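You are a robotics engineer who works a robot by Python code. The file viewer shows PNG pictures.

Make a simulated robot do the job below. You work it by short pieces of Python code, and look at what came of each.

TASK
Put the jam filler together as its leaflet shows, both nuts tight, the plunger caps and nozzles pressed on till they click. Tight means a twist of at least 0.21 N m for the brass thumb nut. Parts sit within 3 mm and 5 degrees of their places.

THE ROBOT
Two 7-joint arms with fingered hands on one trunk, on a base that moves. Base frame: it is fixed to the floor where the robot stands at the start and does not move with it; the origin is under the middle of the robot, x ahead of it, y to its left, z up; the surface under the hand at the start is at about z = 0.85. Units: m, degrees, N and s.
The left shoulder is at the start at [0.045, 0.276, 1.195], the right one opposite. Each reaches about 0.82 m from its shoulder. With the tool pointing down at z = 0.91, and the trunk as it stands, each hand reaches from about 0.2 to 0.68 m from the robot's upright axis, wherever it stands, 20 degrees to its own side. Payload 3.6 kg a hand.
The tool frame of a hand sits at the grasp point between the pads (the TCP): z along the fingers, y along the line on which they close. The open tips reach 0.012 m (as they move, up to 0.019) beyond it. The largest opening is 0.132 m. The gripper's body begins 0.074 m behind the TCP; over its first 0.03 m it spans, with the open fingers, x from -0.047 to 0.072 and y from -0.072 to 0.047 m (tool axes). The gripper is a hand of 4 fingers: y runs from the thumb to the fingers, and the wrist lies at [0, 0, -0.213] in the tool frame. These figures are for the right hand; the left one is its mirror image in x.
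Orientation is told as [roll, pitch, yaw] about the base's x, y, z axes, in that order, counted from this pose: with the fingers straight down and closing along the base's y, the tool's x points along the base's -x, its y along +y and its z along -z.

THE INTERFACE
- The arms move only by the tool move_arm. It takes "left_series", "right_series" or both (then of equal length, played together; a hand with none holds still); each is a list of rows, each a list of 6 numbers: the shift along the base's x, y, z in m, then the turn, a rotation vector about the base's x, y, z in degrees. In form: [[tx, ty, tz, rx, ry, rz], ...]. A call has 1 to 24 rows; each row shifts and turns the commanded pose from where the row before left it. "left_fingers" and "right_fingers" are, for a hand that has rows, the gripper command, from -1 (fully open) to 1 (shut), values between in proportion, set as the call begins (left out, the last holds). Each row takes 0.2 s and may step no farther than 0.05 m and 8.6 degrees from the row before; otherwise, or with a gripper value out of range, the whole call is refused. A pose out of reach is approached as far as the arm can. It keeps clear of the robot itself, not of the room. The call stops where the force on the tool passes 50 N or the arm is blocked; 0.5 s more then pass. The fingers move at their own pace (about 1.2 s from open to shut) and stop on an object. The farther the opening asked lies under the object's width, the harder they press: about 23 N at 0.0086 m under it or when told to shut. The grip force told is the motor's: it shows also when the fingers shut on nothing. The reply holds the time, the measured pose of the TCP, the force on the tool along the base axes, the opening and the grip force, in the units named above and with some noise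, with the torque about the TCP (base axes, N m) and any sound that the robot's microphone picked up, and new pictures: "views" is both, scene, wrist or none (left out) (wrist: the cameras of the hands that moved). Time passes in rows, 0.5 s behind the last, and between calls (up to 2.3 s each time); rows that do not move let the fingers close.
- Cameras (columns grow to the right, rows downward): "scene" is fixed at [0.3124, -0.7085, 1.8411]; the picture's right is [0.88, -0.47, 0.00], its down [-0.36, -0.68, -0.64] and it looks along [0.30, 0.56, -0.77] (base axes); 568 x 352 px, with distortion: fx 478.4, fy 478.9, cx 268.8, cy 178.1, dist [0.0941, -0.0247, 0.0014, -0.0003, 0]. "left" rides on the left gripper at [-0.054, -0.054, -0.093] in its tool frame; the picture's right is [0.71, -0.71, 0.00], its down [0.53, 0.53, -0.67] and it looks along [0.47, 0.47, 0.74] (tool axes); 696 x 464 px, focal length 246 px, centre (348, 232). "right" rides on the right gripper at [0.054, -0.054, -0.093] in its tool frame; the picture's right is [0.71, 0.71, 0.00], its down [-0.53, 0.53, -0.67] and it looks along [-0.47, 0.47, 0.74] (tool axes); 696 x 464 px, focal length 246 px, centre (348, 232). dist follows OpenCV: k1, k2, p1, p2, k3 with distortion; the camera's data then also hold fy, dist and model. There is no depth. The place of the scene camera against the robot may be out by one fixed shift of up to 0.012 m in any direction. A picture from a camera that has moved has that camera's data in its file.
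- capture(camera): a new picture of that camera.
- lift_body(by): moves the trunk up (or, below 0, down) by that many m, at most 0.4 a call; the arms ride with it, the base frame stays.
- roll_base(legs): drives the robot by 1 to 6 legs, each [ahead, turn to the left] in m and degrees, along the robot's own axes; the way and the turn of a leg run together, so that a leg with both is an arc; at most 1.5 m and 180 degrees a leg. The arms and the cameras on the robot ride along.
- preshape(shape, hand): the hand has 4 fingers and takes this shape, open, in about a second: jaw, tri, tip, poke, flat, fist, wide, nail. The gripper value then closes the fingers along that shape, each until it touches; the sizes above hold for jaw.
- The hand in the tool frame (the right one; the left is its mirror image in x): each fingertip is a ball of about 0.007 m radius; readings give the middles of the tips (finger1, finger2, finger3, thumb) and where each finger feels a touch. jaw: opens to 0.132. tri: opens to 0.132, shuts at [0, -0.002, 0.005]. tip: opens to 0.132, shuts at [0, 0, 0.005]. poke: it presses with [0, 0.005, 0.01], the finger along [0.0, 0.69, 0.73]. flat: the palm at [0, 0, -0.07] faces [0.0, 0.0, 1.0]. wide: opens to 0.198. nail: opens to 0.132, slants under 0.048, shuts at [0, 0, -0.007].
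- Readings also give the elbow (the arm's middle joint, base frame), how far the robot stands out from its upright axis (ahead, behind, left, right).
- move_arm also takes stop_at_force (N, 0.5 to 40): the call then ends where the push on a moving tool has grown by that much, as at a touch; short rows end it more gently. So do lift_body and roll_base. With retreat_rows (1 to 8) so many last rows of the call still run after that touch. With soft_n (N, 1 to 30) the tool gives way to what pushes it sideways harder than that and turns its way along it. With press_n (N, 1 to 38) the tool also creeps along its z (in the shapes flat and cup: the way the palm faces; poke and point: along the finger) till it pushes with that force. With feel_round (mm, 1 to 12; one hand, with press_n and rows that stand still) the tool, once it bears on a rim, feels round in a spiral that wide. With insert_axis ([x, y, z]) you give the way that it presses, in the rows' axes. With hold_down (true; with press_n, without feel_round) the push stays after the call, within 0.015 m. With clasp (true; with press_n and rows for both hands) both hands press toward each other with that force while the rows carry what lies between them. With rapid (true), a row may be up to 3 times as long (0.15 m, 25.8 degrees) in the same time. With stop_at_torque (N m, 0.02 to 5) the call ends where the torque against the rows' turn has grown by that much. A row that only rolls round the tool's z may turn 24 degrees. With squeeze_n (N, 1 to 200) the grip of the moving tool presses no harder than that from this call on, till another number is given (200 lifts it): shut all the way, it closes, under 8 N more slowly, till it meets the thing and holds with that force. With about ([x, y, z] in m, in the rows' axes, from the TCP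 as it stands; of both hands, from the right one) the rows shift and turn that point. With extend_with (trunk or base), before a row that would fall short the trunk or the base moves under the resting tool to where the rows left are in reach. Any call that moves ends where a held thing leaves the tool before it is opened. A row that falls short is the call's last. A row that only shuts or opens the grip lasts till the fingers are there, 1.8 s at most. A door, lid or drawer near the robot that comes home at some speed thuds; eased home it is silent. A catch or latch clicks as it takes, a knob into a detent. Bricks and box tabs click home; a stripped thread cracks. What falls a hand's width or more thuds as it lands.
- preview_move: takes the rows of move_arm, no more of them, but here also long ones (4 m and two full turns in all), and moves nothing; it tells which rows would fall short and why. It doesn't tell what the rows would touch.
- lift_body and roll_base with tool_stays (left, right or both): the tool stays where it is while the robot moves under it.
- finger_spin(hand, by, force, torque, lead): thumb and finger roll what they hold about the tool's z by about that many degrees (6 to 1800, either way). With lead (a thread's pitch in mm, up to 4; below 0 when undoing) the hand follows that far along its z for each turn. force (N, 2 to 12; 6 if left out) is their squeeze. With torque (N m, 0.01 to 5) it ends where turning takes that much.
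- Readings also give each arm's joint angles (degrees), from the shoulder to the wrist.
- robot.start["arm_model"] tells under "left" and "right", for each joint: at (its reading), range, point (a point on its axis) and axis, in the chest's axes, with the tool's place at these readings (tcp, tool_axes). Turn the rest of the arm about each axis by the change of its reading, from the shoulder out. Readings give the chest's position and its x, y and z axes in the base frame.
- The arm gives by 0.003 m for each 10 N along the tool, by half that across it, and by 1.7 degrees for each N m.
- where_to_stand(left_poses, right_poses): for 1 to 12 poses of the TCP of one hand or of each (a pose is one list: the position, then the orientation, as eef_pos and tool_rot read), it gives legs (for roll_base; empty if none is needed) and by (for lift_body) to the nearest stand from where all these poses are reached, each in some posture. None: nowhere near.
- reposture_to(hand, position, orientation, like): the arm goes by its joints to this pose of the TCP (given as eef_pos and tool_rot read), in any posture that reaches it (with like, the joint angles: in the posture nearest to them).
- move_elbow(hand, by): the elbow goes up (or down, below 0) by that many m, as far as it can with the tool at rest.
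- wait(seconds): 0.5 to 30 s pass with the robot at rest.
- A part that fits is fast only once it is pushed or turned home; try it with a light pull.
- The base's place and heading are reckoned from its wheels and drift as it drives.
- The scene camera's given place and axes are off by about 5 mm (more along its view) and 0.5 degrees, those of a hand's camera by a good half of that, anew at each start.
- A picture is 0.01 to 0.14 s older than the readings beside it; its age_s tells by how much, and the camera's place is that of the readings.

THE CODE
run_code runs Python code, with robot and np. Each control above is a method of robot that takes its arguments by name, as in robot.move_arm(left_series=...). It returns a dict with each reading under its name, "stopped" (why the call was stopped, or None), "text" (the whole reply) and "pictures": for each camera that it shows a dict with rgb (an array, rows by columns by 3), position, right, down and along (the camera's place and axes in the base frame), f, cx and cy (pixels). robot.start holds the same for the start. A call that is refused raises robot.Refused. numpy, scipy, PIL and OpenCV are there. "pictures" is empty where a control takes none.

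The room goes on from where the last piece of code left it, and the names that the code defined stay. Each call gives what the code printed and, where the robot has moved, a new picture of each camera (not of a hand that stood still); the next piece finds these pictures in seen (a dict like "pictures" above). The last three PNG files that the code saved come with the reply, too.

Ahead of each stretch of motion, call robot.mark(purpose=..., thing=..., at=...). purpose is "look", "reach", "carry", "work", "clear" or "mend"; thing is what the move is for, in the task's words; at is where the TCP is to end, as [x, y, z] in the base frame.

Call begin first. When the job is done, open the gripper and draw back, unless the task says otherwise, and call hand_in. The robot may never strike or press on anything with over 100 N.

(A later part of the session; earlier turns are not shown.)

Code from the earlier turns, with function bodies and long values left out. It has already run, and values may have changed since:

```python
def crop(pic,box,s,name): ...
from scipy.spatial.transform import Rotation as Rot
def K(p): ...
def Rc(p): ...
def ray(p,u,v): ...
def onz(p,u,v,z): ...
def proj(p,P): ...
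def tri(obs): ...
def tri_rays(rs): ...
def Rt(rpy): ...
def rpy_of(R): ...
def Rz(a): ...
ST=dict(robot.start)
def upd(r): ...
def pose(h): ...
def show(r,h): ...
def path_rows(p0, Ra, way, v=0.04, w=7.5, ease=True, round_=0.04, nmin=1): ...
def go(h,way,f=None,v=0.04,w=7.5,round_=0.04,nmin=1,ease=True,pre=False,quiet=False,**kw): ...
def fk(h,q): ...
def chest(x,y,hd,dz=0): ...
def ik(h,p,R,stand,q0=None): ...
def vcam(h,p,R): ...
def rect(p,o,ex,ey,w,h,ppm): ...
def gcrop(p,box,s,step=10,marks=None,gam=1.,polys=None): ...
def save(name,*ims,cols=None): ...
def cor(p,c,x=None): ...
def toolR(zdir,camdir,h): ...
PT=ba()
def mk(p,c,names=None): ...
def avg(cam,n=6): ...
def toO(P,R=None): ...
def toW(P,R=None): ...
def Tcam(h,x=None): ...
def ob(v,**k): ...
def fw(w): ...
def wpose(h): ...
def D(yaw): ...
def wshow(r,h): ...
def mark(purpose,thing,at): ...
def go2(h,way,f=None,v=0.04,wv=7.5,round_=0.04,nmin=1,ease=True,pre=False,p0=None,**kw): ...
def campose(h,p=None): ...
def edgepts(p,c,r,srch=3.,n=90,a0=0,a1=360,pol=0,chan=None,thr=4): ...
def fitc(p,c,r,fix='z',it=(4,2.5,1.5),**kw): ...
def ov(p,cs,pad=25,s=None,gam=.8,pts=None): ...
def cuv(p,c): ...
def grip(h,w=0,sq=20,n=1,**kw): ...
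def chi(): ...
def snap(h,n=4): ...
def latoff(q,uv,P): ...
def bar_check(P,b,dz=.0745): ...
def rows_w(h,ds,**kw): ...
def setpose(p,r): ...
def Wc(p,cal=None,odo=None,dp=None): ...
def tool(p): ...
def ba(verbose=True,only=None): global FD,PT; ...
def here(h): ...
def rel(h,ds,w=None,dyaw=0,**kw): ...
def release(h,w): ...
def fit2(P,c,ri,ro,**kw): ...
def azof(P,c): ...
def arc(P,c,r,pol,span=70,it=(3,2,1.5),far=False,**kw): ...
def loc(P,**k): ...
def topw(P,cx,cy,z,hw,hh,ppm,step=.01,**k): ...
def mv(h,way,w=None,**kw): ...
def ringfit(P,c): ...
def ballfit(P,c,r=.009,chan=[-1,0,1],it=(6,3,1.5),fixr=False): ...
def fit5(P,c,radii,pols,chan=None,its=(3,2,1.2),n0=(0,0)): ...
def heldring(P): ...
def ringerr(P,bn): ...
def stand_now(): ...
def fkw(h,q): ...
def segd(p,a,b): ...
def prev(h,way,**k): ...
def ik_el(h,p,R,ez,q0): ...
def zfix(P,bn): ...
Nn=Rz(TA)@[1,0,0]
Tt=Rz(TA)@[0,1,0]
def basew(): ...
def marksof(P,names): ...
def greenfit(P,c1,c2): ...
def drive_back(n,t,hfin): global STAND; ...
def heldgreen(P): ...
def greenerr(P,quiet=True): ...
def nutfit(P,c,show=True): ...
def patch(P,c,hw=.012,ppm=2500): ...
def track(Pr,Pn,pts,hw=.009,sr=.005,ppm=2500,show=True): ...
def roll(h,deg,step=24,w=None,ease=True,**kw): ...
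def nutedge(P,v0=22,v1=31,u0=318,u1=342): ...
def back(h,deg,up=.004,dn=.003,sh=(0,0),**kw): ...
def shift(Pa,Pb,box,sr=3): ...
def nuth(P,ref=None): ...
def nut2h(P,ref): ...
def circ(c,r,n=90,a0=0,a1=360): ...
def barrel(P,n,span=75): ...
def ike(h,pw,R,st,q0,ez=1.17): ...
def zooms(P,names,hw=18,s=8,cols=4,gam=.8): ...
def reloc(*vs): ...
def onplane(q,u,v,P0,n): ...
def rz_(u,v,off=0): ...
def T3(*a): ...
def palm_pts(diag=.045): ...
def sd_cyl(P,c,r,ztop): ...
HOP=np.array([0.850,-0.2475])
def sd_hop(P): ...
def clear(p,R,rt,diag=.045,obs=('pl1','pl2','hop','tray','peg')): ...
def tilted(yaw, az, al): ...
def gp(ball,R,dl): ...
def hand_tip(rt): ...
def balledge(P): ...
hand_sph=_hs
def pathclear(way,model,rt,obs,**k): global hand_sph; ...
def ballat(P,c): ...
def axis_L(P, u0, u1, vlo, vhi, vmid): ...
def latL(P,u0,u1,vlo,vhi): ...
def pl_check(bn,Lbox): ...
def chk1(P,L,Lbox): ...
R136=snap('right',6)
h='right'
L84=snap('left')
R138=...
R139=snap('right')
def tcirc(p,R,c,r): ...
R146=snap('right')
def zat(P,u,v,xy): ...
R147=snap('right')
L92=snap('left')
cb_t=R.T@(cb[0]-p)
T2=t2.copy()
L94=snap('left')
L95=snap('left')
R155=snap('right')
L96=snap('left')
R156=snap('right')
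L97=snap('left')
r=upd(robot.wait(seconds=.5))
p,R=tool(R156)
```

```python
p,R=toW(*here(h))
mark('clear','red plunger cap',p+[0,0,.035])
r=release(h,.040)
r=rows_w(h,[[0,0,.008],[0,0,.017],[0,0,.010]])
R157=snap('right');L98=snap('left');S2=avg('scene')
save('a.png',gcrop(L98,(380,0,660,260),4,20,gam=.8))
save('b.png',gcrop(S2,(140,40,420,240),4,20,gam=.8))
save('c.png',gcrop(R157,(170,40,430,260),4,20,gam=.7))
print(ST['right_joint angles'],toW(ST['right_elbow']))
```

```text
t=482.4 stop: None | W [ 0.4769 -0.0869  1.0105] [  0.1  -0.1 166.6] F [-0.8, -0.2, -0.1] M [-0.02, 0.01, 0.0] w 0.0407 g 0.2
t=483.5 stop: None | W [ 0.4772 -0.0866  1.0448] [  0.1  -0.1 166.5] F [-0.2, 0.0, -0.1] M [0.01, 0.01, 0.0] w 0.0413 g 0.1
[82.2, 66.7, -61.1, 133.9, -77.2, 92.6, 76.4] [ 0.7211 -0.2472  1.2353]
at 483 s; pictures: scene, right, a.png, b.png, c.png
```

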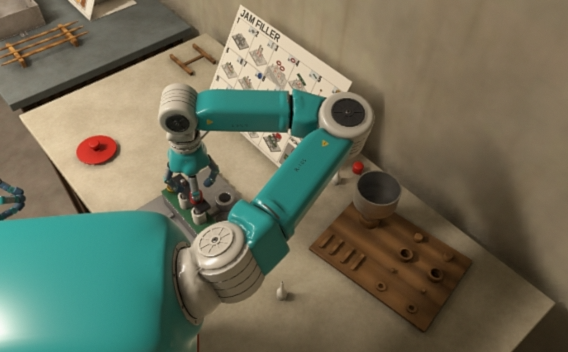

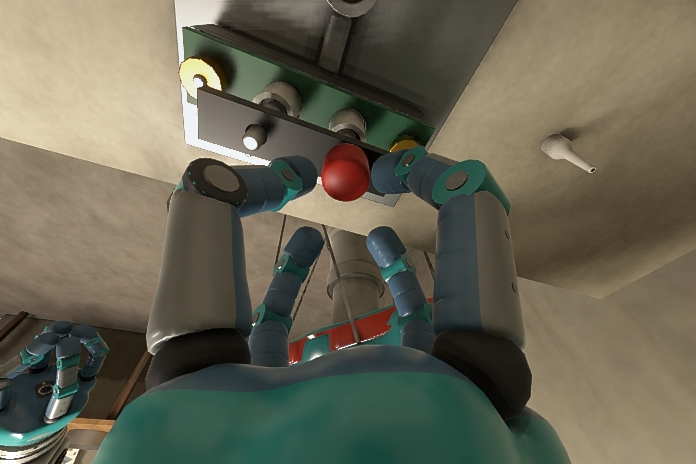

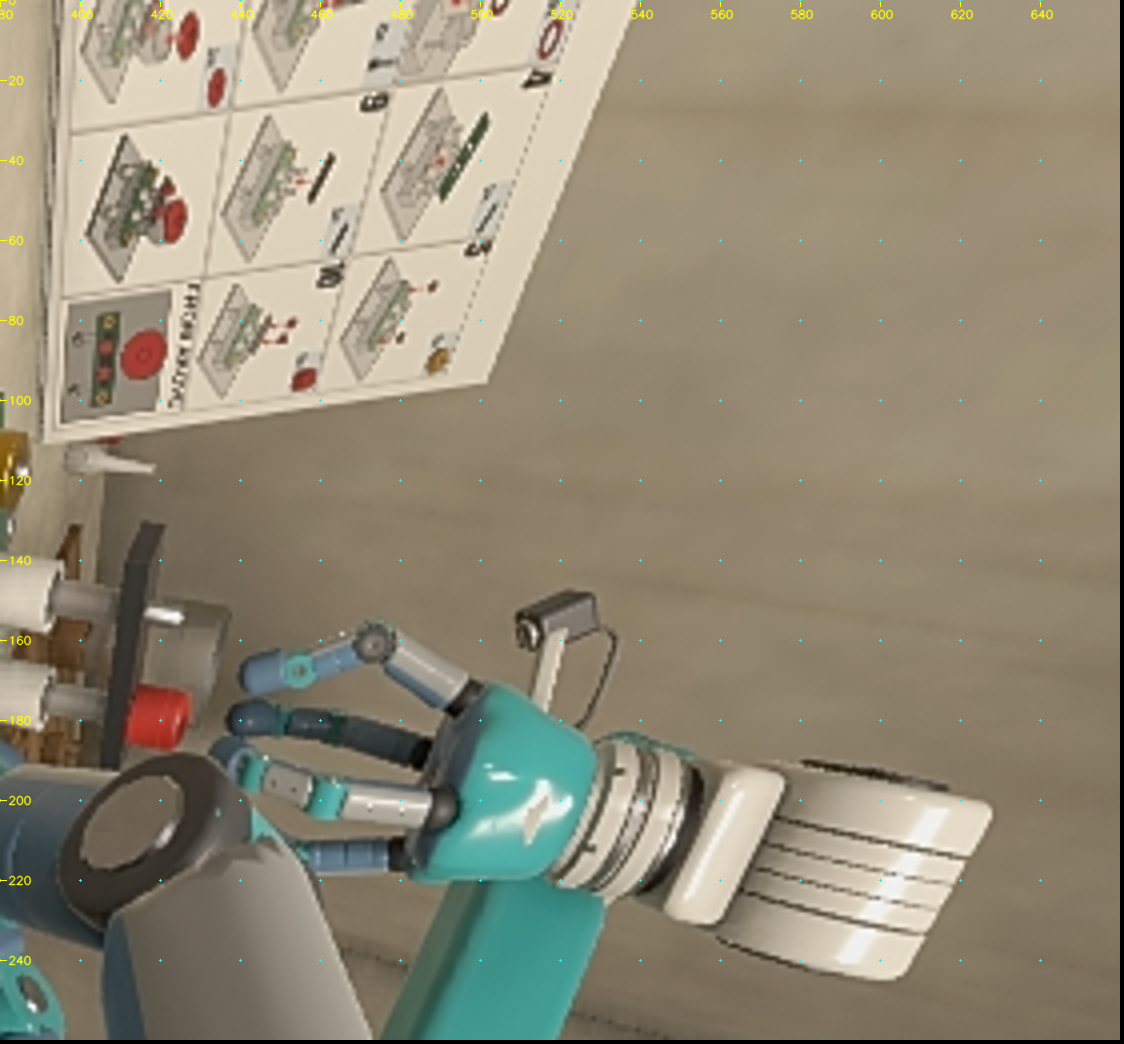

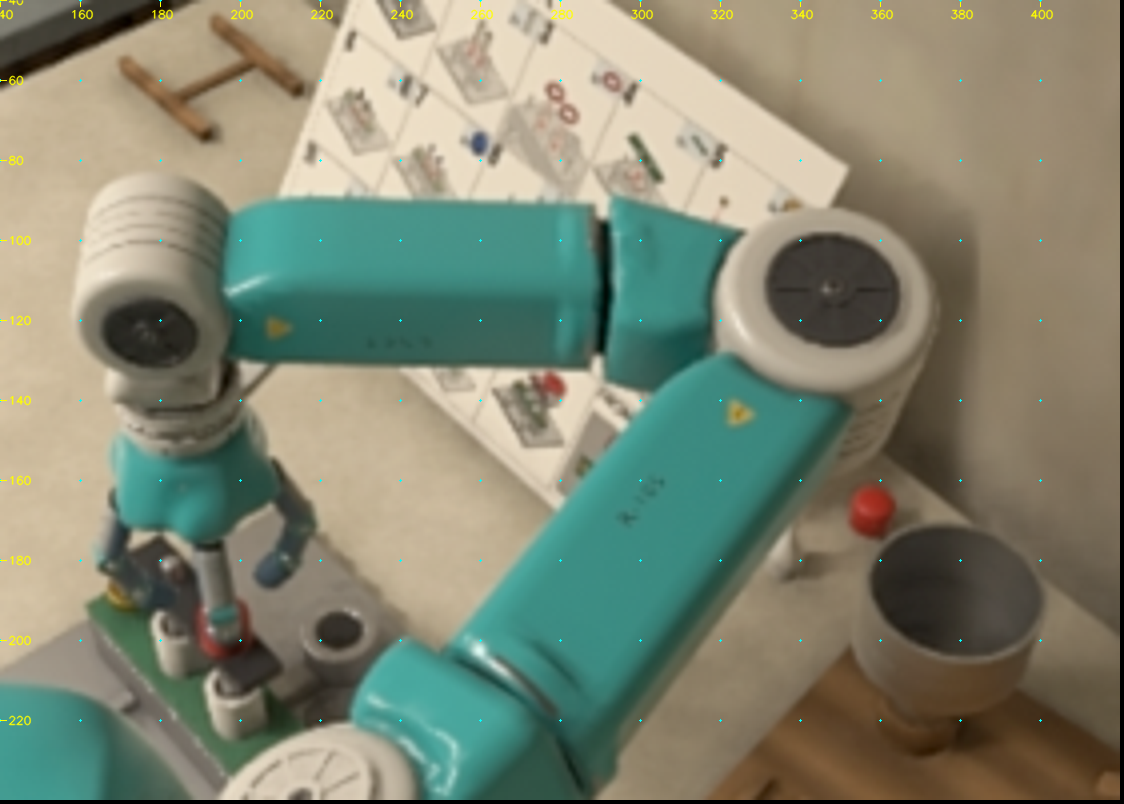

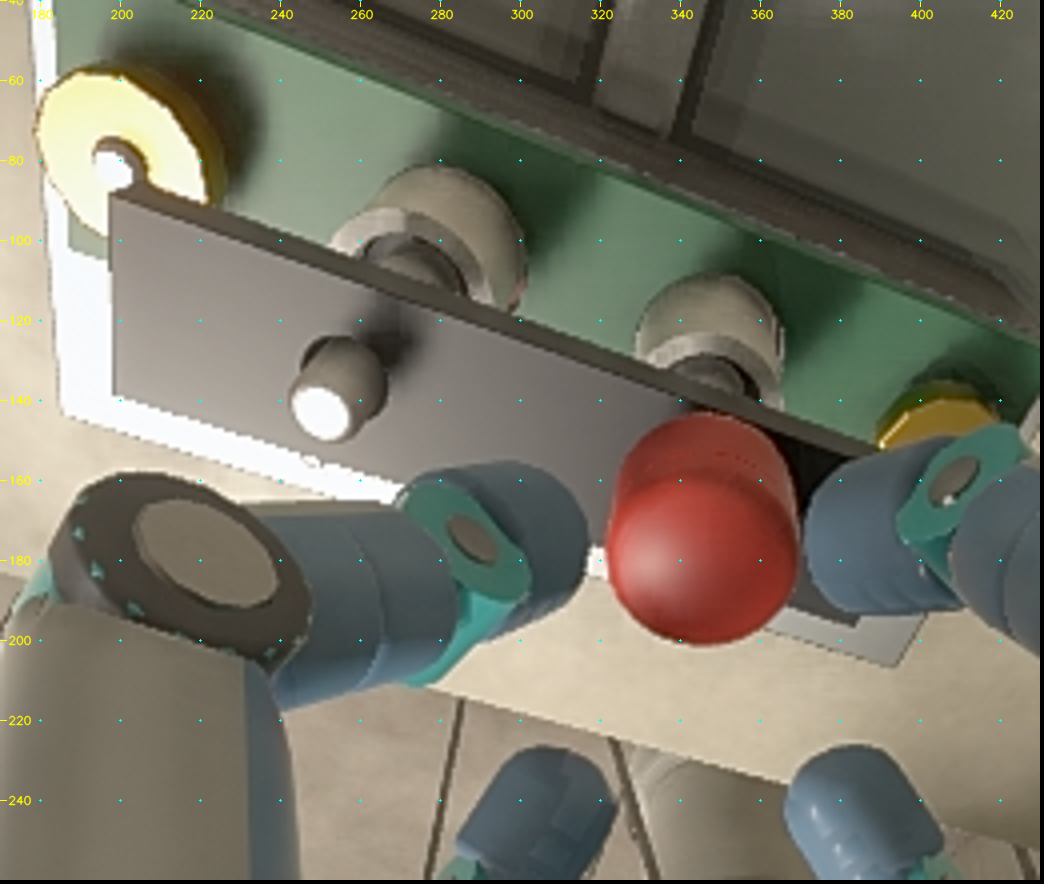

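```python
LT,e=T3((L98,502,95.5),(S2,352.3,81.7));print('leaflet top right',LT,e,LT@Nn,LT@Tt)
LB=PT['lBR'];print(LB@Nn,LB@Tt,proj(Wc(L98),LB))
p,R=tool(R157)
for nm,uv in[('top a',(628,202)),('top b',(605,245)),('mid a',(590,190)),('mid b',(572,240)),('blk a',(570,191)),('blk b',(552,231)),('fl a',(537,185)),('fl b',(524,224)),('palm a',(503,171)),('palm b',(487,220)),('cam',(524,148)),('cam2',(509,156)),('cable',(534,160))]:
    o,d=ray(Wc(L98),*uv);s=((p[:2]-o[:2])@d[:2])/(d[:2]@d[:2]);x=o+s*d-p;print(nm,round(x[2],4),round(np.linalg.norm(x[:2]),4))
qs=Wc(S2);w=p+[0,0,.213];print(proj(qs,w),np.linalg.norm(w-qs['position']),qs['f']/((w-qs['position'])@qs['along']))
for uv in[(361.5,154),(420,197)]:
    x=onz(qs,*uv,.851);print('table back edge',x@Nn,x@Tt)
print(PT['cap1']@Nn,PT['cap1']@Tt,PT['noz1']@Nn,PT['noz1']@Tt,HOP@Nn[:2],HOP@Tt[:2])
S0=None
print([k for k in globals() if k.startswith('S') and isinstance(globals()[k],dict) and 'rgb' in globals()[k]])
save('a.png',gcrop(R147,(520,120,696,380),4,20,gam=.7))
```

```text
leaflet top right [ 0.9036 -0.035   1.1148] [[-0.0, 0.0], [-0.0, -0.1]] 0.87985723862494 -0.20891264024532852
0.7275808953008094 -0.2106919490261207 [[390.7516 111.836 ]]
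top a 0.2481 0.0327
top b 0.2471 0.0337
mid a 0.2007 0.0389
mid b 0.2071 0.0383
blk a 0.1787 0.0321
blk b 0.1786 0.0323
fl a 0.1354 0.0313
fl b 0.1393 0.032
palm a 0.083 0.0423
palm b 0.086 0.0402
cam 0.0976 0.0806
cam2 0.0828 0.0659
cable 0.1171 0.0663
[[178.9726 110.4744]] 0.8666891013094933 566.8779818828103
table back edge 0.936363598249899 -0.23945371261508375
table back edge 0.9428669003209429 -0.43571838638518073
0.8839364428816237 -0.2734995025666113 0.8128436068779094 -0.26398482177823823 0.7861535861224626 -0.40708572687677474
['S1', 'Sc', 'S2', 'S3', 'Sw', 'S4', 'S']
at 483 s; pictures: a.png
```

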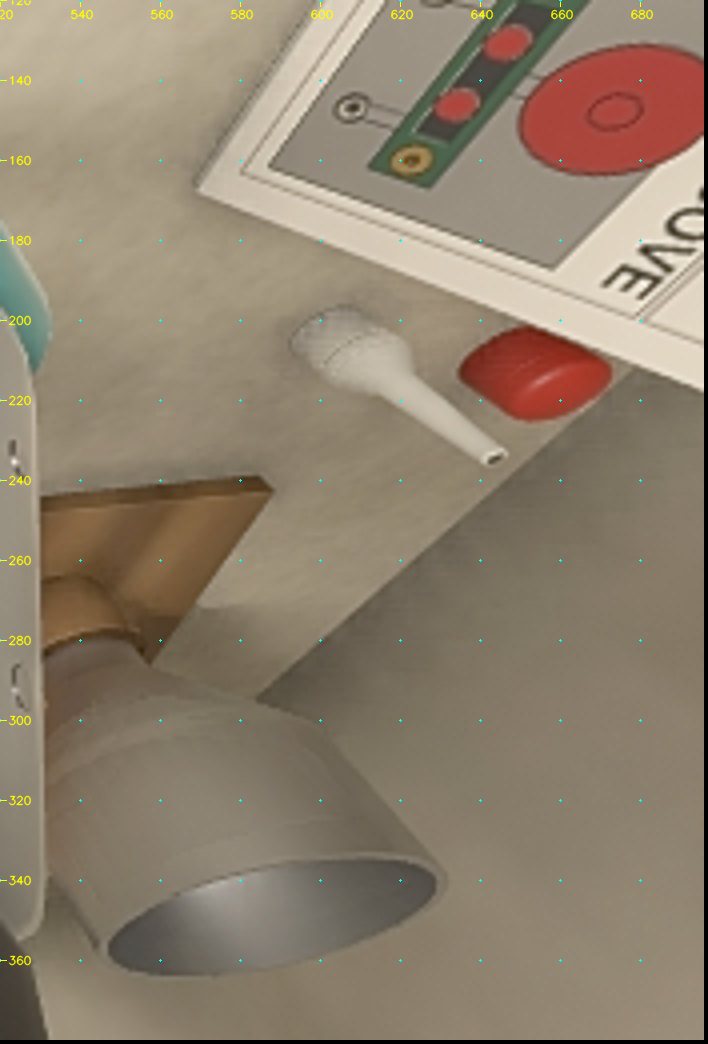

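```python
from scipy.ndimage import map_coordinates,gaussian_filter
def wallpatch(P,n,t0,t1,z0,z1,ppm=1000):
    T,Z=np.meshgrid(np.arange(t0,t1,1/ppm),np.arange(z0,z1,1/ppm))
    X=Nn*n+T[...,None]*Tt+Z[...,None]*np.array([0,0,1.])
    U=proj(Wc(P),X.reshape(-1,3));g=P['rgb'].astype(float).mean(2)
    return map_coordinates(g,[U[:,1]-.5,U[:,0]-.5],order=1,cval=np.nan).reshape(T.shape),U
for uv in[(585,294),(680,213)]:
    x=onz(Wc(R147),*uv,.851);print('back edge',x@Nn,x@Tt)
for uv in[(90,266),(120,266.5),(250,268),(420,266)]:
    x=onz(Wc(R138),*uv,.851);print('R138',x@Nn,x@Tt)
ims=[]
for n in np.arange(.93,1.03,.01):
    a,U=wallpatch(R138,n,.05,.2,.87,.96);b_,U2=wallpatch(R139,n,.05,.2,.87,.96)
    f=lambda x:gaussian_filter(x,2)-gaussian_filter(x,10)
    a=f(np.nan_to_num(a));b_=f(np.nan_to_num(b_));print(round(n,3),round(np.corrcoef(a.ravel(),b_.ravel())[0,1],3),U.min(0).round(),U.max(0).round())
def enh(P,box):
    g=P['rgb'][box[1]:box[3],box[0]:box[2]].astype(float).mean(2);d=gaussian_filter(g,1)-gaussian_filter(g,12);return np.repeat(np.clip(128+d*25,0,255).astype(np.uint8)[...,None],3,2)
save('a.png',enh(R138,(0,200,696,464)),enh(R139,(0,200,696,464)),cols=1)
save('b.png',R138['rgb'][180:],R139['rgb'][180:],cols=1)
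```

```text
back edge 0.9396614913291881 -0.48257024081791844
back edge 0.9394709037680559 -0.2781665705208913
R138 0.9200872807485927 0.11710328662501264
R138 0.9206998891743561 0.14510986649147495
R138 0.9223994249282379 0.26910817533026216
R138 0.9186792432671779 0.43500728954302603
0.93 -0.112 [-131.  289.] [172. 402.]
0.94 -0.125 [-112.  295.] [177. 407.]
0.95 -0.109 [-95. 301.] [181. 410.]
0.96 -0.079 [-79. 306.] [185. 414.]
0.97 -0.098 [-64. 312.] [189. 417.]
0.98 -0.106 [-50. 317.] [193. 420.]
0.99 -0.089 [-37. 321.] [197. 423.]
1.0 -0.047 [-25. 326.] [201. 426.]
1.01 -0.017 [-13. 330.] [204. 429.]
1.02 0.013 [ -3. 334.] [207. 431.]
at 483 s; pictures: a.png, b.png
```

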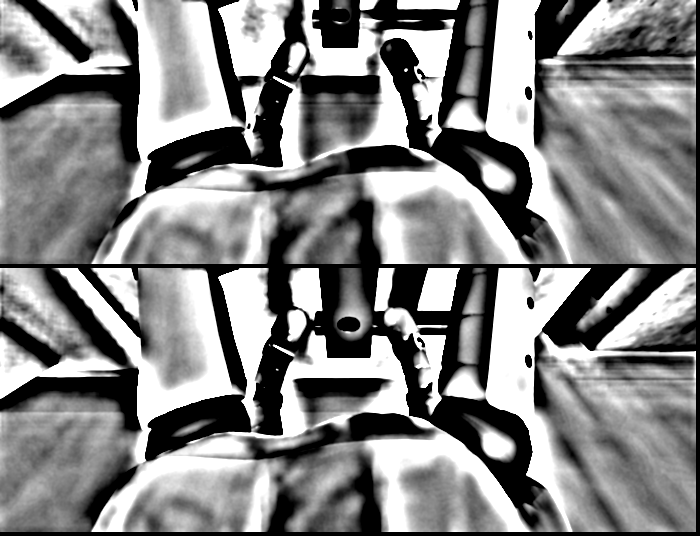

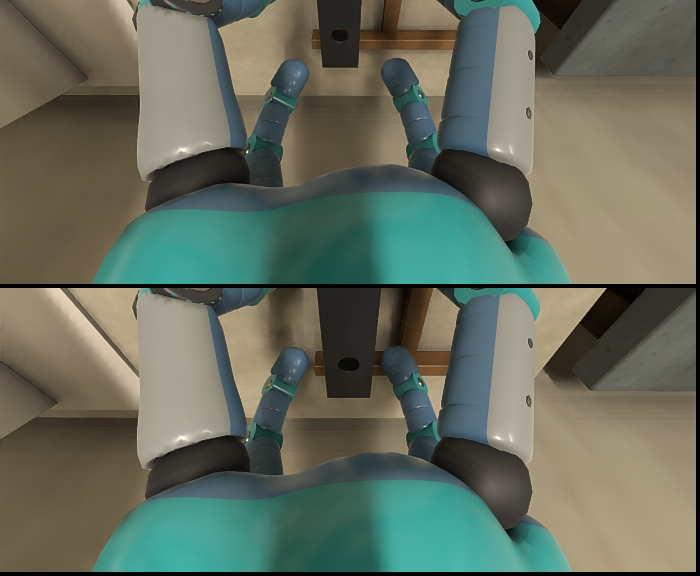

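```python
def sweep(Pa,Pb,box,ns):
    qa=Wc(Pa);qb=Wc(Pb)
    f=lambda P:(lambda g:gaussian_filter(g,1.5)-gaussian_filter(g,7))(P['rgb'].astype(float).mean(2))
    ga,gb=f(Pa),f(Pb)
    uv=[(u+.5,v+.5) for u in range(box[0],box[2],2) for v in range(box[1],box[3],2)]
    o=qa['position'];dd=np.array([ray(qa,*x)[1] for x in uv]);a=np.array([ga[int(v),int(u)] for u,v in uv]);out=[]
    for n in ns:
        X=o+dd*((n-o@Nn)/(dd@Nn))[:,None];U=proj(qb,X);b=map_coordinates(gb,[U[:,1]-.5,U[:,0]-.5],order=1,cval=np.nan);m=~np.isnan(b)
        out.append((round(float(n),3),round(float(np.corrcoef(a[m],b[m])[0,1]),2)))
    return out
ns=np.arange(.93,1.08,.01)
print(sweep(R138,R139,(580,300,680,380),ns));print(sweep(R138,R139,(15,320,90,380),ns))
print(sweep(R147,R146,(655,270,690,400),ns));print(sweep(R136,R147,(650,290,690,420),ns))
# wall/floor line in the last right pictures
save('a.png',(255*(R157['rgb'][230:,420:]/255.)**.6).astype(np.uint8),(255*(L84['rgb'][:260,380:]/255.)**.6).astype(np.uint8),(255*(L92['rgb'][:200,330:520]/255.)**.6).astype(np.uint8))
```

```text
[(0.93, 0.48), (0.94, 0.61), (0.95, 0.75), (0.96, 0.85), (0.97, 0.91), (0.98, 0.92), (0.99, 0.89), (1.0, 0.85), (1.01, 0.78), (1.02, 0.71), (1.03, 0.63), (1.04, 0.56), (1.05, 0.5), (1.06, 0.44), (1.07, 0.41), (1.08, 0.37)]
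[(0.93, 0.38), (0.94, 0.51), (0.95, 0.65), (0.96, 0.69), (0.97, 0.68), (0.98, 0.65), (0.99, 0.6), (1.0, 0.55), (1.01, 0.5), (1.02, 0.46), (1.03, 0.42), (1.04, 0.4), (1.05, 0.36), (1.06, 0.34), (1.07, 0.33), (1.08, 0.32)]
[(0.93, 0.59), (0.94, 0.62), (0.95, 0.67), (0.96, 0.73), (0.97, 0.74), (0.98, 0.77), (0.99, 0.8), (1.0, 0.8), (1.01, 0.79), (1.02, 0.79), (1.03, 0.78), (1.04, 0.75), (1.05, 0.73), (1.06, 0.71), (1.07, 0.69), (1.08, 0.67)]
[(0.93, 0.72), (0.94, 0.75), (0.95, 0.78), (0.96, 0.8), (0.97, 0.81), (0.98, 0.82), (0.99, 0.82), (1.0, 0.81), (1.01, 0.8), (1.02, 0.79), (1.03, 0.77), (1.04, 0.75), (1.05, 0.73), (1.06, 0.7), (1.07, 0.68), (1.08, 0.65)]
at 483 s; pictures: a.png
```

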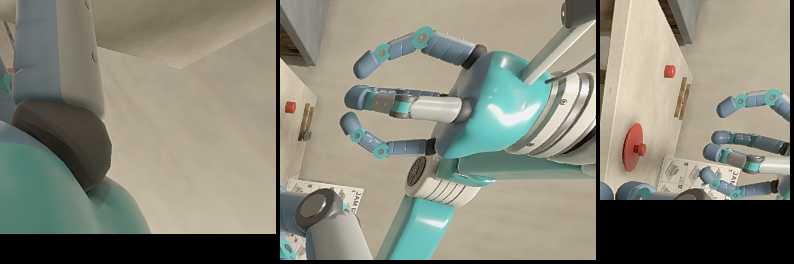

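```python
def NT(n,t,z): return Nn*n+Tt*t+np.array([0,0,z])
def body(p,R,rt,elb=None):
    H=np.vstack([hand_sph(rt),palm_pts(.045)]);P=np.c_[p+H[:,:3]@R.T,H[:,3]]
    w=p+R@[0,0,-.213];ex=[[*(p+R@[0,0,-.178]),.04]]
    if elb is not None:
        f=(w-elb)/np.linalg.norm(w-elb);a=np.cross(f,R[:,2]);a/=np.linalg.norm(a);b=np.cross(a,f)
        for s in(-.039,.039):
            for t in np.radians(np.arange(0,360,20)): ex.append([*(w+a*s+.036*(f*np.cos(t)+b*np.sin(t))),0])
        for s in np.linspace(0.04,.29,12): ex.append([*(w-f*s),.047])
    return np.vstack([P,ex])
def sd_leaf(P):
    u=(LT-LB);u=u-Tt*(u@Tt);Lh=np.linalg.norm(u);u/=Lh;d=P-LB;a=np.clip(d@u,0,Lh);b=np.clip(d@Tt,0,.42)
    return np.linalg.norm(d-a[:,None]*u-b[:,None]*Tt,axis=1)-.003
def sd_noz(P,c): return np.minimum(sd_cyl(P,c,.0125,c[2]-.035),sd_cyl(P,c,.005,c[2]))
def checkway(way,rt,extra={},round_=.04,ez=1.2,start=None):
    p,R=toW(*here(h)) if start is None else start;b,hd=basew();st=(b[0],b[1],hd,.003);rows=path_rows(p,R,way,.02,5,True,round_);q=ST['right_joint angles'];worst={};qs=[]
    obs={'leaf':sd_leaf,'wall':lambda P:.962-P@Nn,'table':lambda P:P[:,2]-.851,**extra}
    for q_ in rows:
        p=p+q_[:3];R=Rot.from_rotvec(q_[3:],degrees=True).as_matrix()@R
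        q,e,el=ike('right',p,R,st,q,ez);B=body(p,R,rt,el);qs.append(np.r_[q,e])
        for n,f in obs.items():
            d=f(B[:,:3])-B[:,3];i=d.argmin()
            if n not in worst or d[i]<worst[n][0]: worst[n]=(round(float(d[i]),4),np.round(R.T@(B[i,:3]-p),3).tolist(),np.round([p@Nn,p@Tt,p[2]],3).tolist())
    for n in worst: print(n,worst[n])
    qs=np.array(qs);print('q min',qs.min(0),'max',qs.max(0),'end',qs[-1])
CAP1=PT['cap1'].copy();cn,ct_=CAP1@Nn,CAP1@Tt
way=[(NT(.62,-.27,1.05),D(120)),(NT(.81,-.292,1.025),D(68)),(NT(.876,-.284,.975),D(60)),(NT(cn,ct_-.002,.912),D(60))]
checkway(way+[(NT(cn,ct_,.87),D(60))],.0275,dict(hop=sd_hop,noz=lambda P:sd_noz(P,PT['noz1'])))
mv(h,way,pre=True)
```

```text
leaf (0.0109, [-0.042, 0.032, -0.215], [0.884, -0.275, 0.899])
wall (0.0258, [-0.028, -0.045, -0.215], [0.884, -0.275, 0.899])
table (0.0068, [0.028, 0.0, 0.005], [0.884, -0.273, 0.87])
hop (0.0345, [0.041, 0.0, -0.006], [0.825, -0.29, 1.012])
noz (0.0222, [0.0, 0.043, -0.015], [0.884, -0.273, 0.87])
q min [  32.   64. -108.   51.  -88.   63.   78.    0.] max [ 75.  90. -17. 133. -57. 101.  97.   0.] end [  75.   73. -108.   51.  -57.   63.   82.    0.]
18 rows; every row is in reach
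at 483 s; pictures: scene
```

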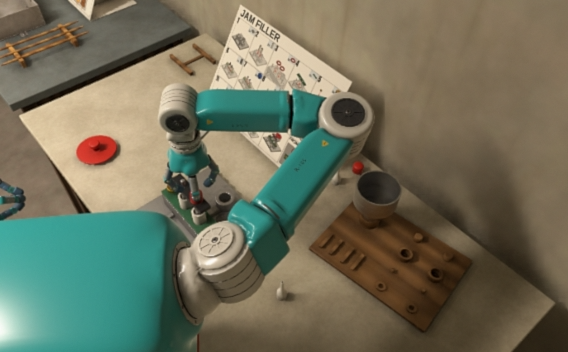

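```python
way=[(NT(.62,-.27,1.05),D(120)),(NT(.81,-.292,1.025),tilted(68,281,2)),(NT(.876,-.284,.975),tilted(60,281,2.5)),(NT(cn,ct_-.002,.915),tilted(60,281,2.5))]
if mv(h,way,pre=True):
    mark('reach','red plunger cap',NT(cn,ct_,.87))
    r=mv(h,way)
    R158=snap('right');L99=snap('left');print(ST['right_joint angles'],toW(ST['right_elbow']))
    save('b.png',gcrop(R158,(300,130,390,230),8,10,marks=marksof(R158,['cap1']),gam=.7),gcrop(L99,(385,70,530,170),6,10,gam=.8),cols=1)
```

```text
18 rows; every row is in reach
t=487.6 stop: None | W [ 0.92   -0.0981  0.9147] [ 1.5 -1.7 60.2] F [0.0, 0.5, 0.1] M [0.01, 0.02, 0.0] w 0.0413 g 0.0
[60.1, 78.3, -70.2, 56.7, -78.8, 76.3, 86.9] [ 0.7454 -0.3293  1.1848]
at 488 s; pictures: scene, right, b.png
```

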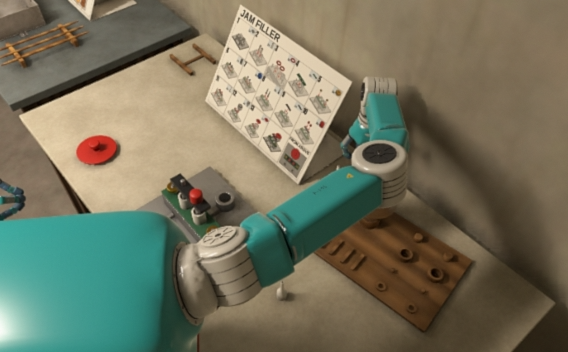

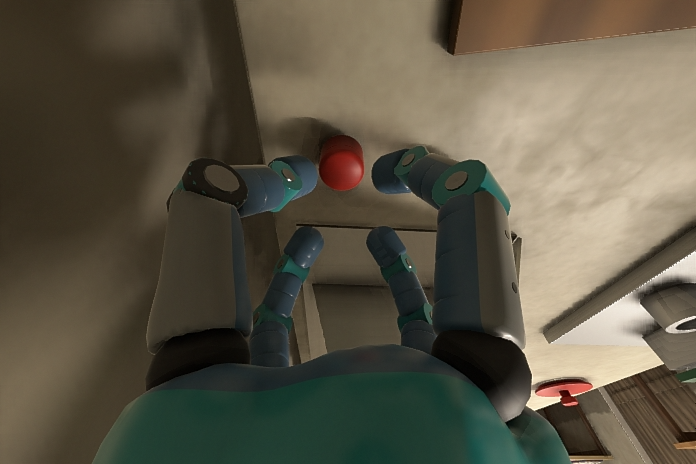

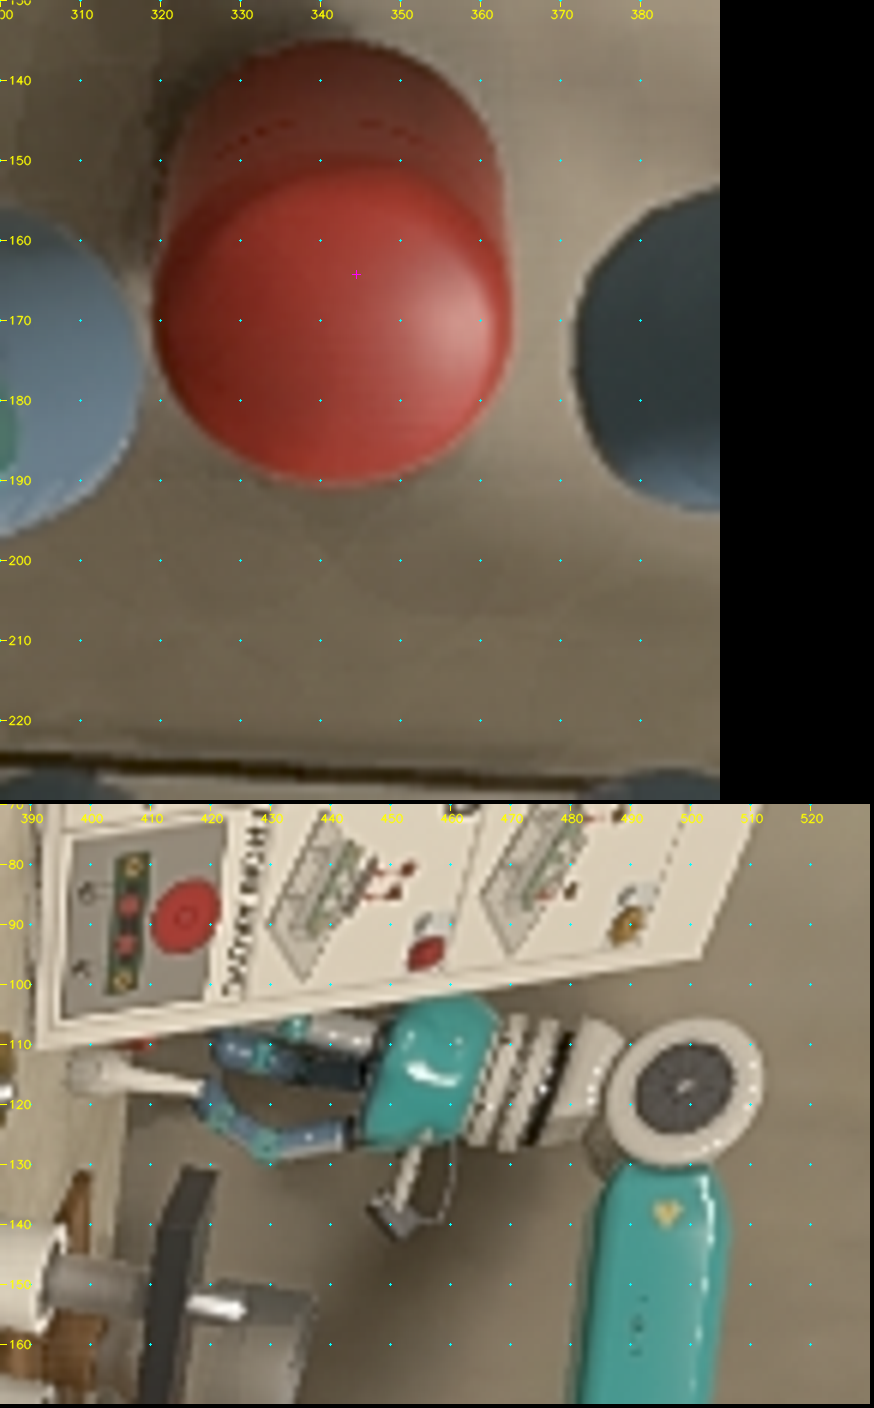

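```python
q=Wc(R158);c0=onz(q,341.8,154.5,.851);az=azof(R158,c0)
cb=fitc(R158,c0,.0138,a0=az-80,a1=az+80,it=(4,2,1.5));ct=fitc(R158,onz(q,341.7,170,.871),.0133,a0=az+100,a1=az+260,it=(4,2,1.5));print(cb,ct,tool(R158)[0])
x=onz(q,350,226.5,.851);print('leaflet foot t',x@Tt,'cap t',cb[0]@Tt)
CAP1=np.r_[(cb[0][:2]+ct[0][:2])/2,.8692];Rg=tilted(60,281,.8)
mark('reach','red plunger cap',CAP1)
r=mv(h,[(CAP1+[0,0,.02],Rg),(CAP1,Rg)],round_=.01,v=.02,stop_at_force=3)
R159=snap('right');q=Wc(R159)
cb=fitc(R159,np.r_[CAP1[:2],.851],.0138,a0=az-50,a1=az+50,it=(6,3,1.5),fix='zr');ct=fitc(R159,np.r_[CAP1[:2],.871],.0133,a0=az+100,a1=az+260,it=(6,3,1.5));print(cb,ct,tool(R159)[0])
save('b.png',gcrop(R159,(290,150,400,260),7,10,gam=.7,polys=[proj(q,circ(c[0],c[1])) for c in(cb,ct)]))
```

```text
(array([ 0.9219, -0.0973,  0.851 ]), np.float64(0.013769301114452567), 73, 0.01) (array([ 0.9216, -0.0968,  0.871 ]), np.float64(0.013180247499845038), 90, 0.13) [ 0.9201 -0.0979  0.9146]
leaflet foot t -0.21073019841584767 cap t -0.2736090183983255
t=489.7 stop: None | W [ 0.9193 -0.0982  0.8724] [ 0.5 -1.  59.6] F [0.3, 0.0, 0.1] M [0.0, -0.01, 0.02] w 0.0413 g 0.1
(array([ 0.9218, -0.0975,  0.851 ]), 0.0138, 90, 0.11) (array([ 0.9213, -0.0972,  0.871 ]), np.float64(0.013392065563256363), 90, 0.12) [ 0.92   -0.0973  0.8718]
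at 490 s; pictures: scene, right, b.png
```

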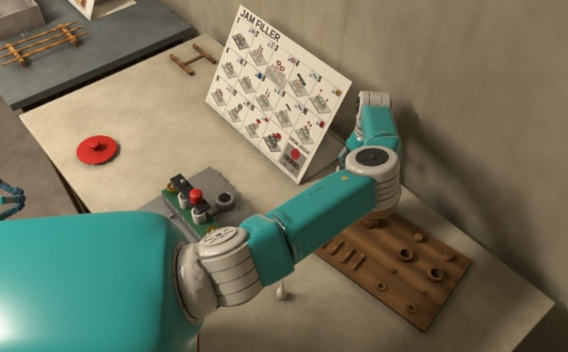

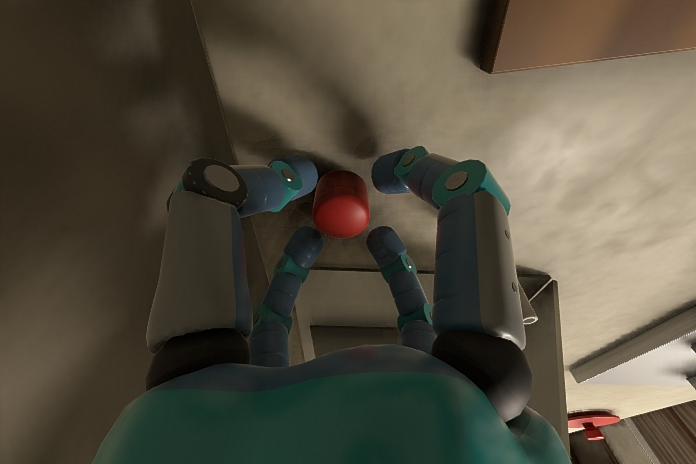

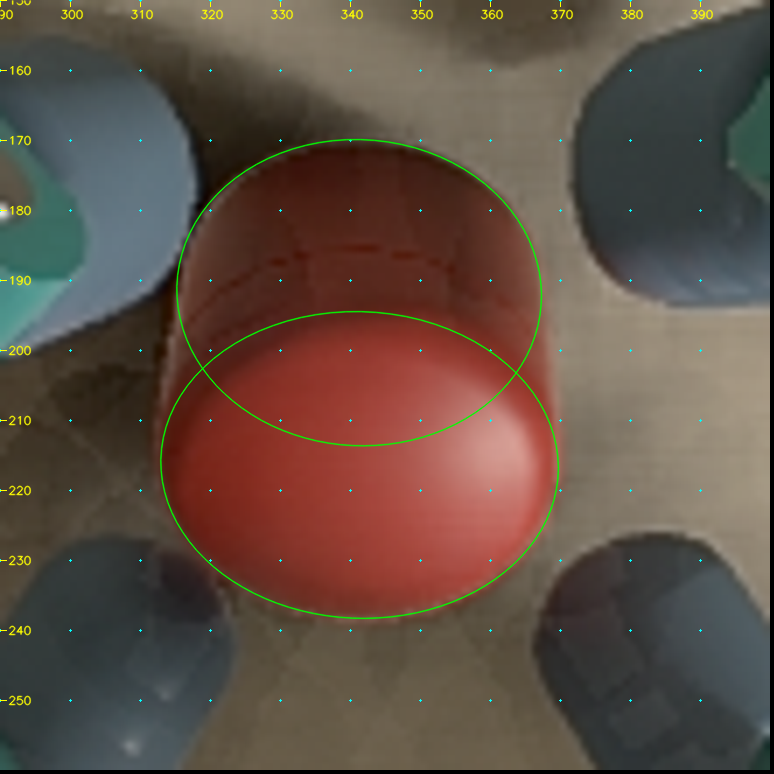

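```python
r=rows_w(h,[[.0015,0,-.0025]])
r=grip(h,0,20,n=2)
R160=snap('right');p,R=tool(R160);print(p)
q=Wc(R157);T1=onz(q,250.2,143.3,1.004);print(T1)
way=[(NT(cn-.002,ct_-.006,.93),tilted(60,281,2)),(NT(.872,-.286,.985),tilted(60,281,2.5)),(NT(.81,-.292,1.04),tilted(68,281,2)),(NT(.62,-.24,1.055),D(116)),(T1+[0,0,.043],D(156))]
checkway(way,.0205,dict(hop=sd_hop,noz=lambda P:sd_noz(P,PT['noz1']),cap=lambda P:sd_cyl(P,T2,.014,1.014)));mv(h,way,pre=True)
```

```text
t=490.3 stop: None | W [ 0.9233 -0.0966  0.8686] [ 0.5 -1.1 59.7] F [-0.5, 0.8, 0.0] M [-0.03, 0.0, 0.01] w 0.0413 g 0.0
t=491.8 stop: None | W [ 0.9232 -0.0967  0.8688] [ 0.4 -1.1 59.5] F [-0.1, 0.5, -0.1] M [0.01, 0.0, 0.0] w 0.0261 g 19.9
    right_touch [[0.0137, -0.0003, 0.003], [-0.0008, 0.0133, 0.0047], [-0.0126, -0.0011, 0.0031], [0.0006, -0.014, 0.0027]]
[ 0.923  -0.0963  0.8685]
[ 0.4681 -0.0328  1.004 ]
leaf (0.0169, [-0.042, 0.032, -0.214], [0.885, -0.276, 0.898])
wall (0.025, [-0.027, -0.046, -0.211], [0.886, -0.274, 0.878])
table (0.0147, [0.021, 0.0, 0.005], [0.886, -0.274, 0.878])
hop (0.0436, [0.045, 0.0, -0.032], [0.871, -0.285, 0.976])
noz (0.0288, [0.0, 0.036, -0.011], [0.886, -0.274, 0.878])
cap (0.0238, [0.0, 0.021, 0.005], [0.477, -0.14, 1.048])
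q min [  38.   55. -103.   52.  -88.   64.   83.    0.] max [ 78.  89. -23. 125. -60. 102.  96.   0.] end [ 78.  55. -55. 122. -83. 101.  84.   0.]
18 rows; every row is in reach
at 492 s; pictures: scene, right
```

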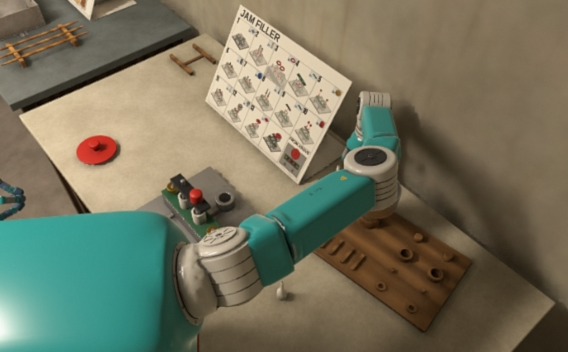

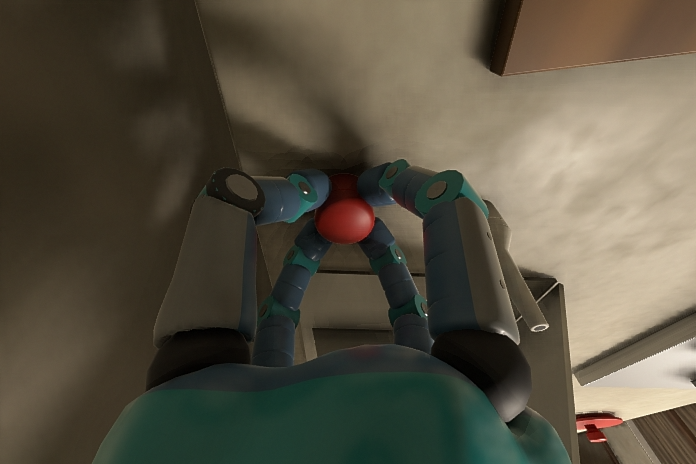

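```python
mark('carry','red plunger cap',T1+[0,0,.007])
r=mv(h,way)
R161=snap('right');L100=snap('left')
q=Wc(R161);p,R=tool(R161);az=azof(R161,p);print(p)
ct=fitc(R161,p+[0,0,.002],.0132,a0=az+115,a1=az+245,it=(3,2,1.5),fix='zr');cb=fitc(R161,p+[0,0,-.018],.0138,a0=az-28,a1=az+28,it=(3,2,1.5),fix='zr');print(ct,cb)
ql=Wc(L100)
save('a.png',gcrop(R161,(295,140,395,260),7,10,gam=.7,marks=proj(q,T1),polys=[proj(q,circ(c[0],c[1])) for c in(cb,ct)]),gcrop(L100,(395,130,465,195),9,10,gam=.7,marks=proj(ql,T1),polys=[proj(ql,circ(c[0],c[1])) for c in(cb,ct)]))
```

```text
t=495.9 stop: None | W [ 0.4676 -0.0335  1.0478] [  0.2  -0.1 156.3] F [0.4, -0.2, 0.7] M [0.0, -0.02, 0.04] w 0.0258 g 20.0
    right_touch [[0.0139, 0.0003, 0.0033], [-0.0004, 0.0128, 0.0043], [-0.0136, -0.0011, 0.0024], [0.0015, -0.0143, 0.0028]]
[ 0.467  -0.0337  1.0473]
(array([ 0.4653, -0.0338,  1.0493]), 0.0132, 88, 0.06) (array([ 0.4669, -0.0333,  1.0293]), 0.0138, 90, 0.13)
at 496 s; pictures: scene, right, a.png
```

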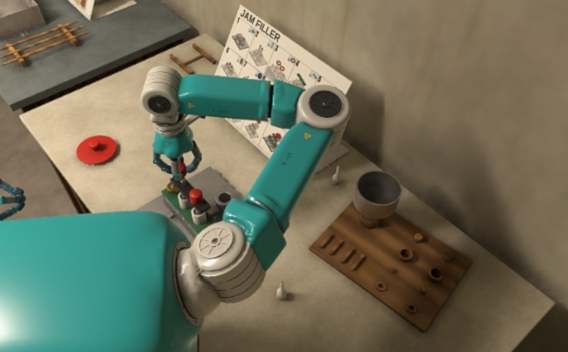

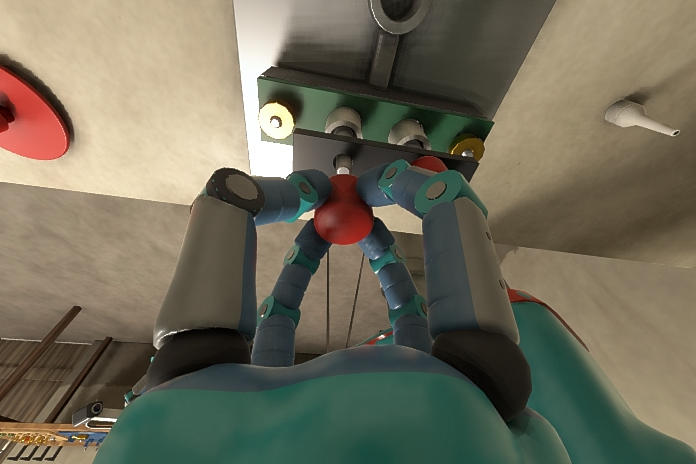

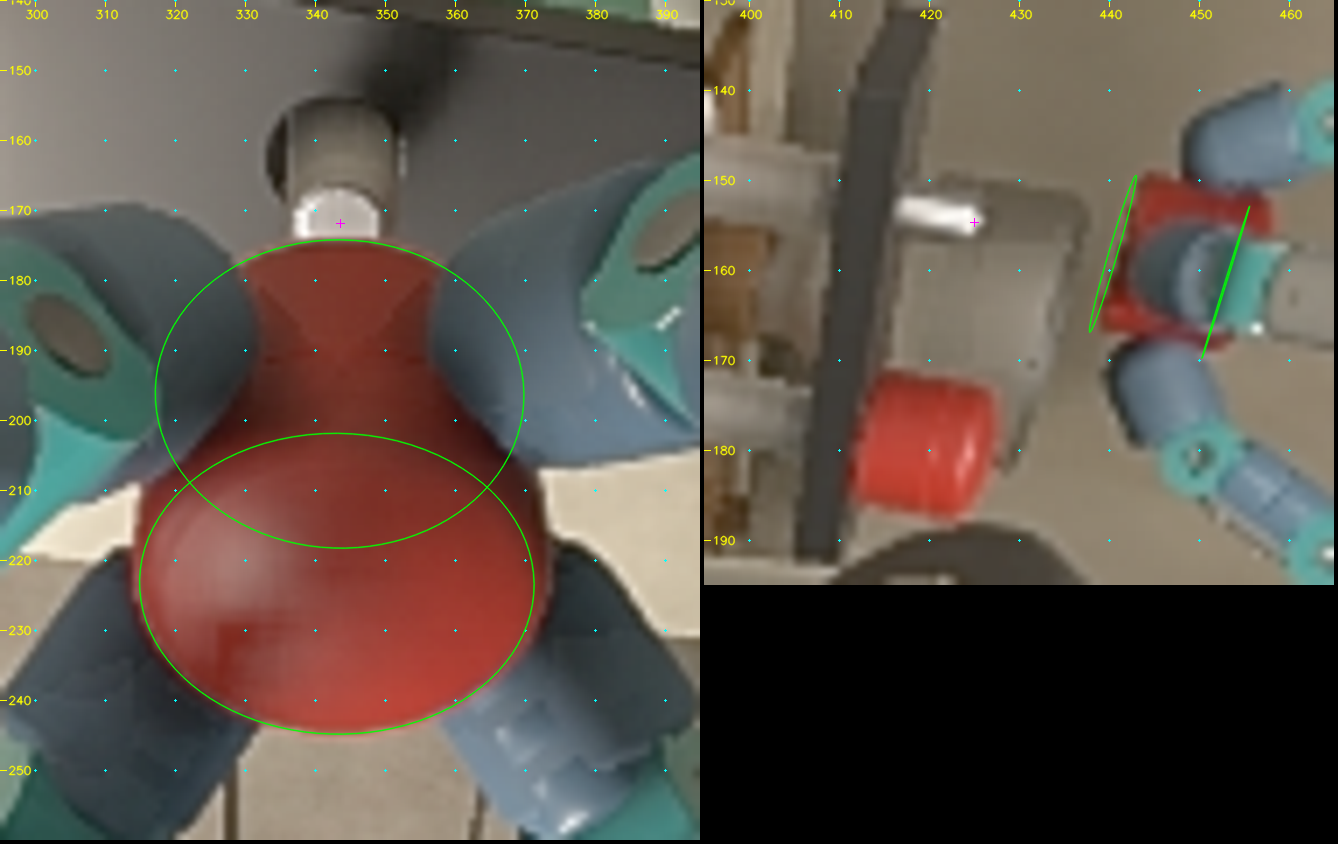

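```python
cb=fitc(R161,p+[0,0,-.017],.0138,a0=az-28,a1=az+28,it=(3,2,1.5),fix='zr');cb_t=R.T@(cb[0]-p)
T1=onz(q,343,172,1.004);d=T1+[0,0,.004]-cb[0];print(T1,cb[0],d)
r=rows_w(h,[[d[0]*.8,d[1]*.8,d[2]*.25],[0,0,d[2]*.45],[0,0,d[2]*.28]])
R162=snap('right');L101=snap('left')
track(R161,R162,[PT['studL'],PT['studR'],PT['sock'],np.r_[T1[:2]+[.013,.003],.9913]],hw=.009)
q=Wc(R162);p,R=tool(R162);ql=Wc(L101);print(p,p+R@cb_t,T1-(p+R@cb_t))
save('a.png',gcrop(R162,(250,100,440,260),4,10,gam=.7,marks=proj(q,np.array([T1,PT['studL']]))),gcrop(L101,(395,130,465,195),9,10,gam=.7,marks=proj(ql,T1),polys=[proj(ql,circ(p+R@cb_t,.0138))]))
```

```text
[ 0.4679 -0.0324  1.004 ] [ 0.4674 -0.0331  1.0303] [ 0.0005  0.0007 -0.0223]
t=496.9 stop: None | W [ 0.4676 -0.0343  1.0247] [  0.2  -0.2 156.2] F [0.5, -1.0, -0.5] M [0.02, 0.0, 0.0] w 0.026 g 19.8
    right_touch [[0.0141, -0.0003, 0.003], [-0.0007, 0.0134, 0.0043], [-0.0132, -0.0009, 0.0031], [0.0014, -0.0141, 0.0033]]
track dp [0.41 0.32 0.45] ncc [0.95, 0.69, 0.97, None] res [-0.2  0.1 -0.2 -0.1  0.7 -0. ]
[ 0.4679 -0.0339  1.0251] [ 0.4682 -0.0333  1.0081] [-0.0003  0.0009 -0.0041]
at 497 s; pictures: scene, right, a.png
```

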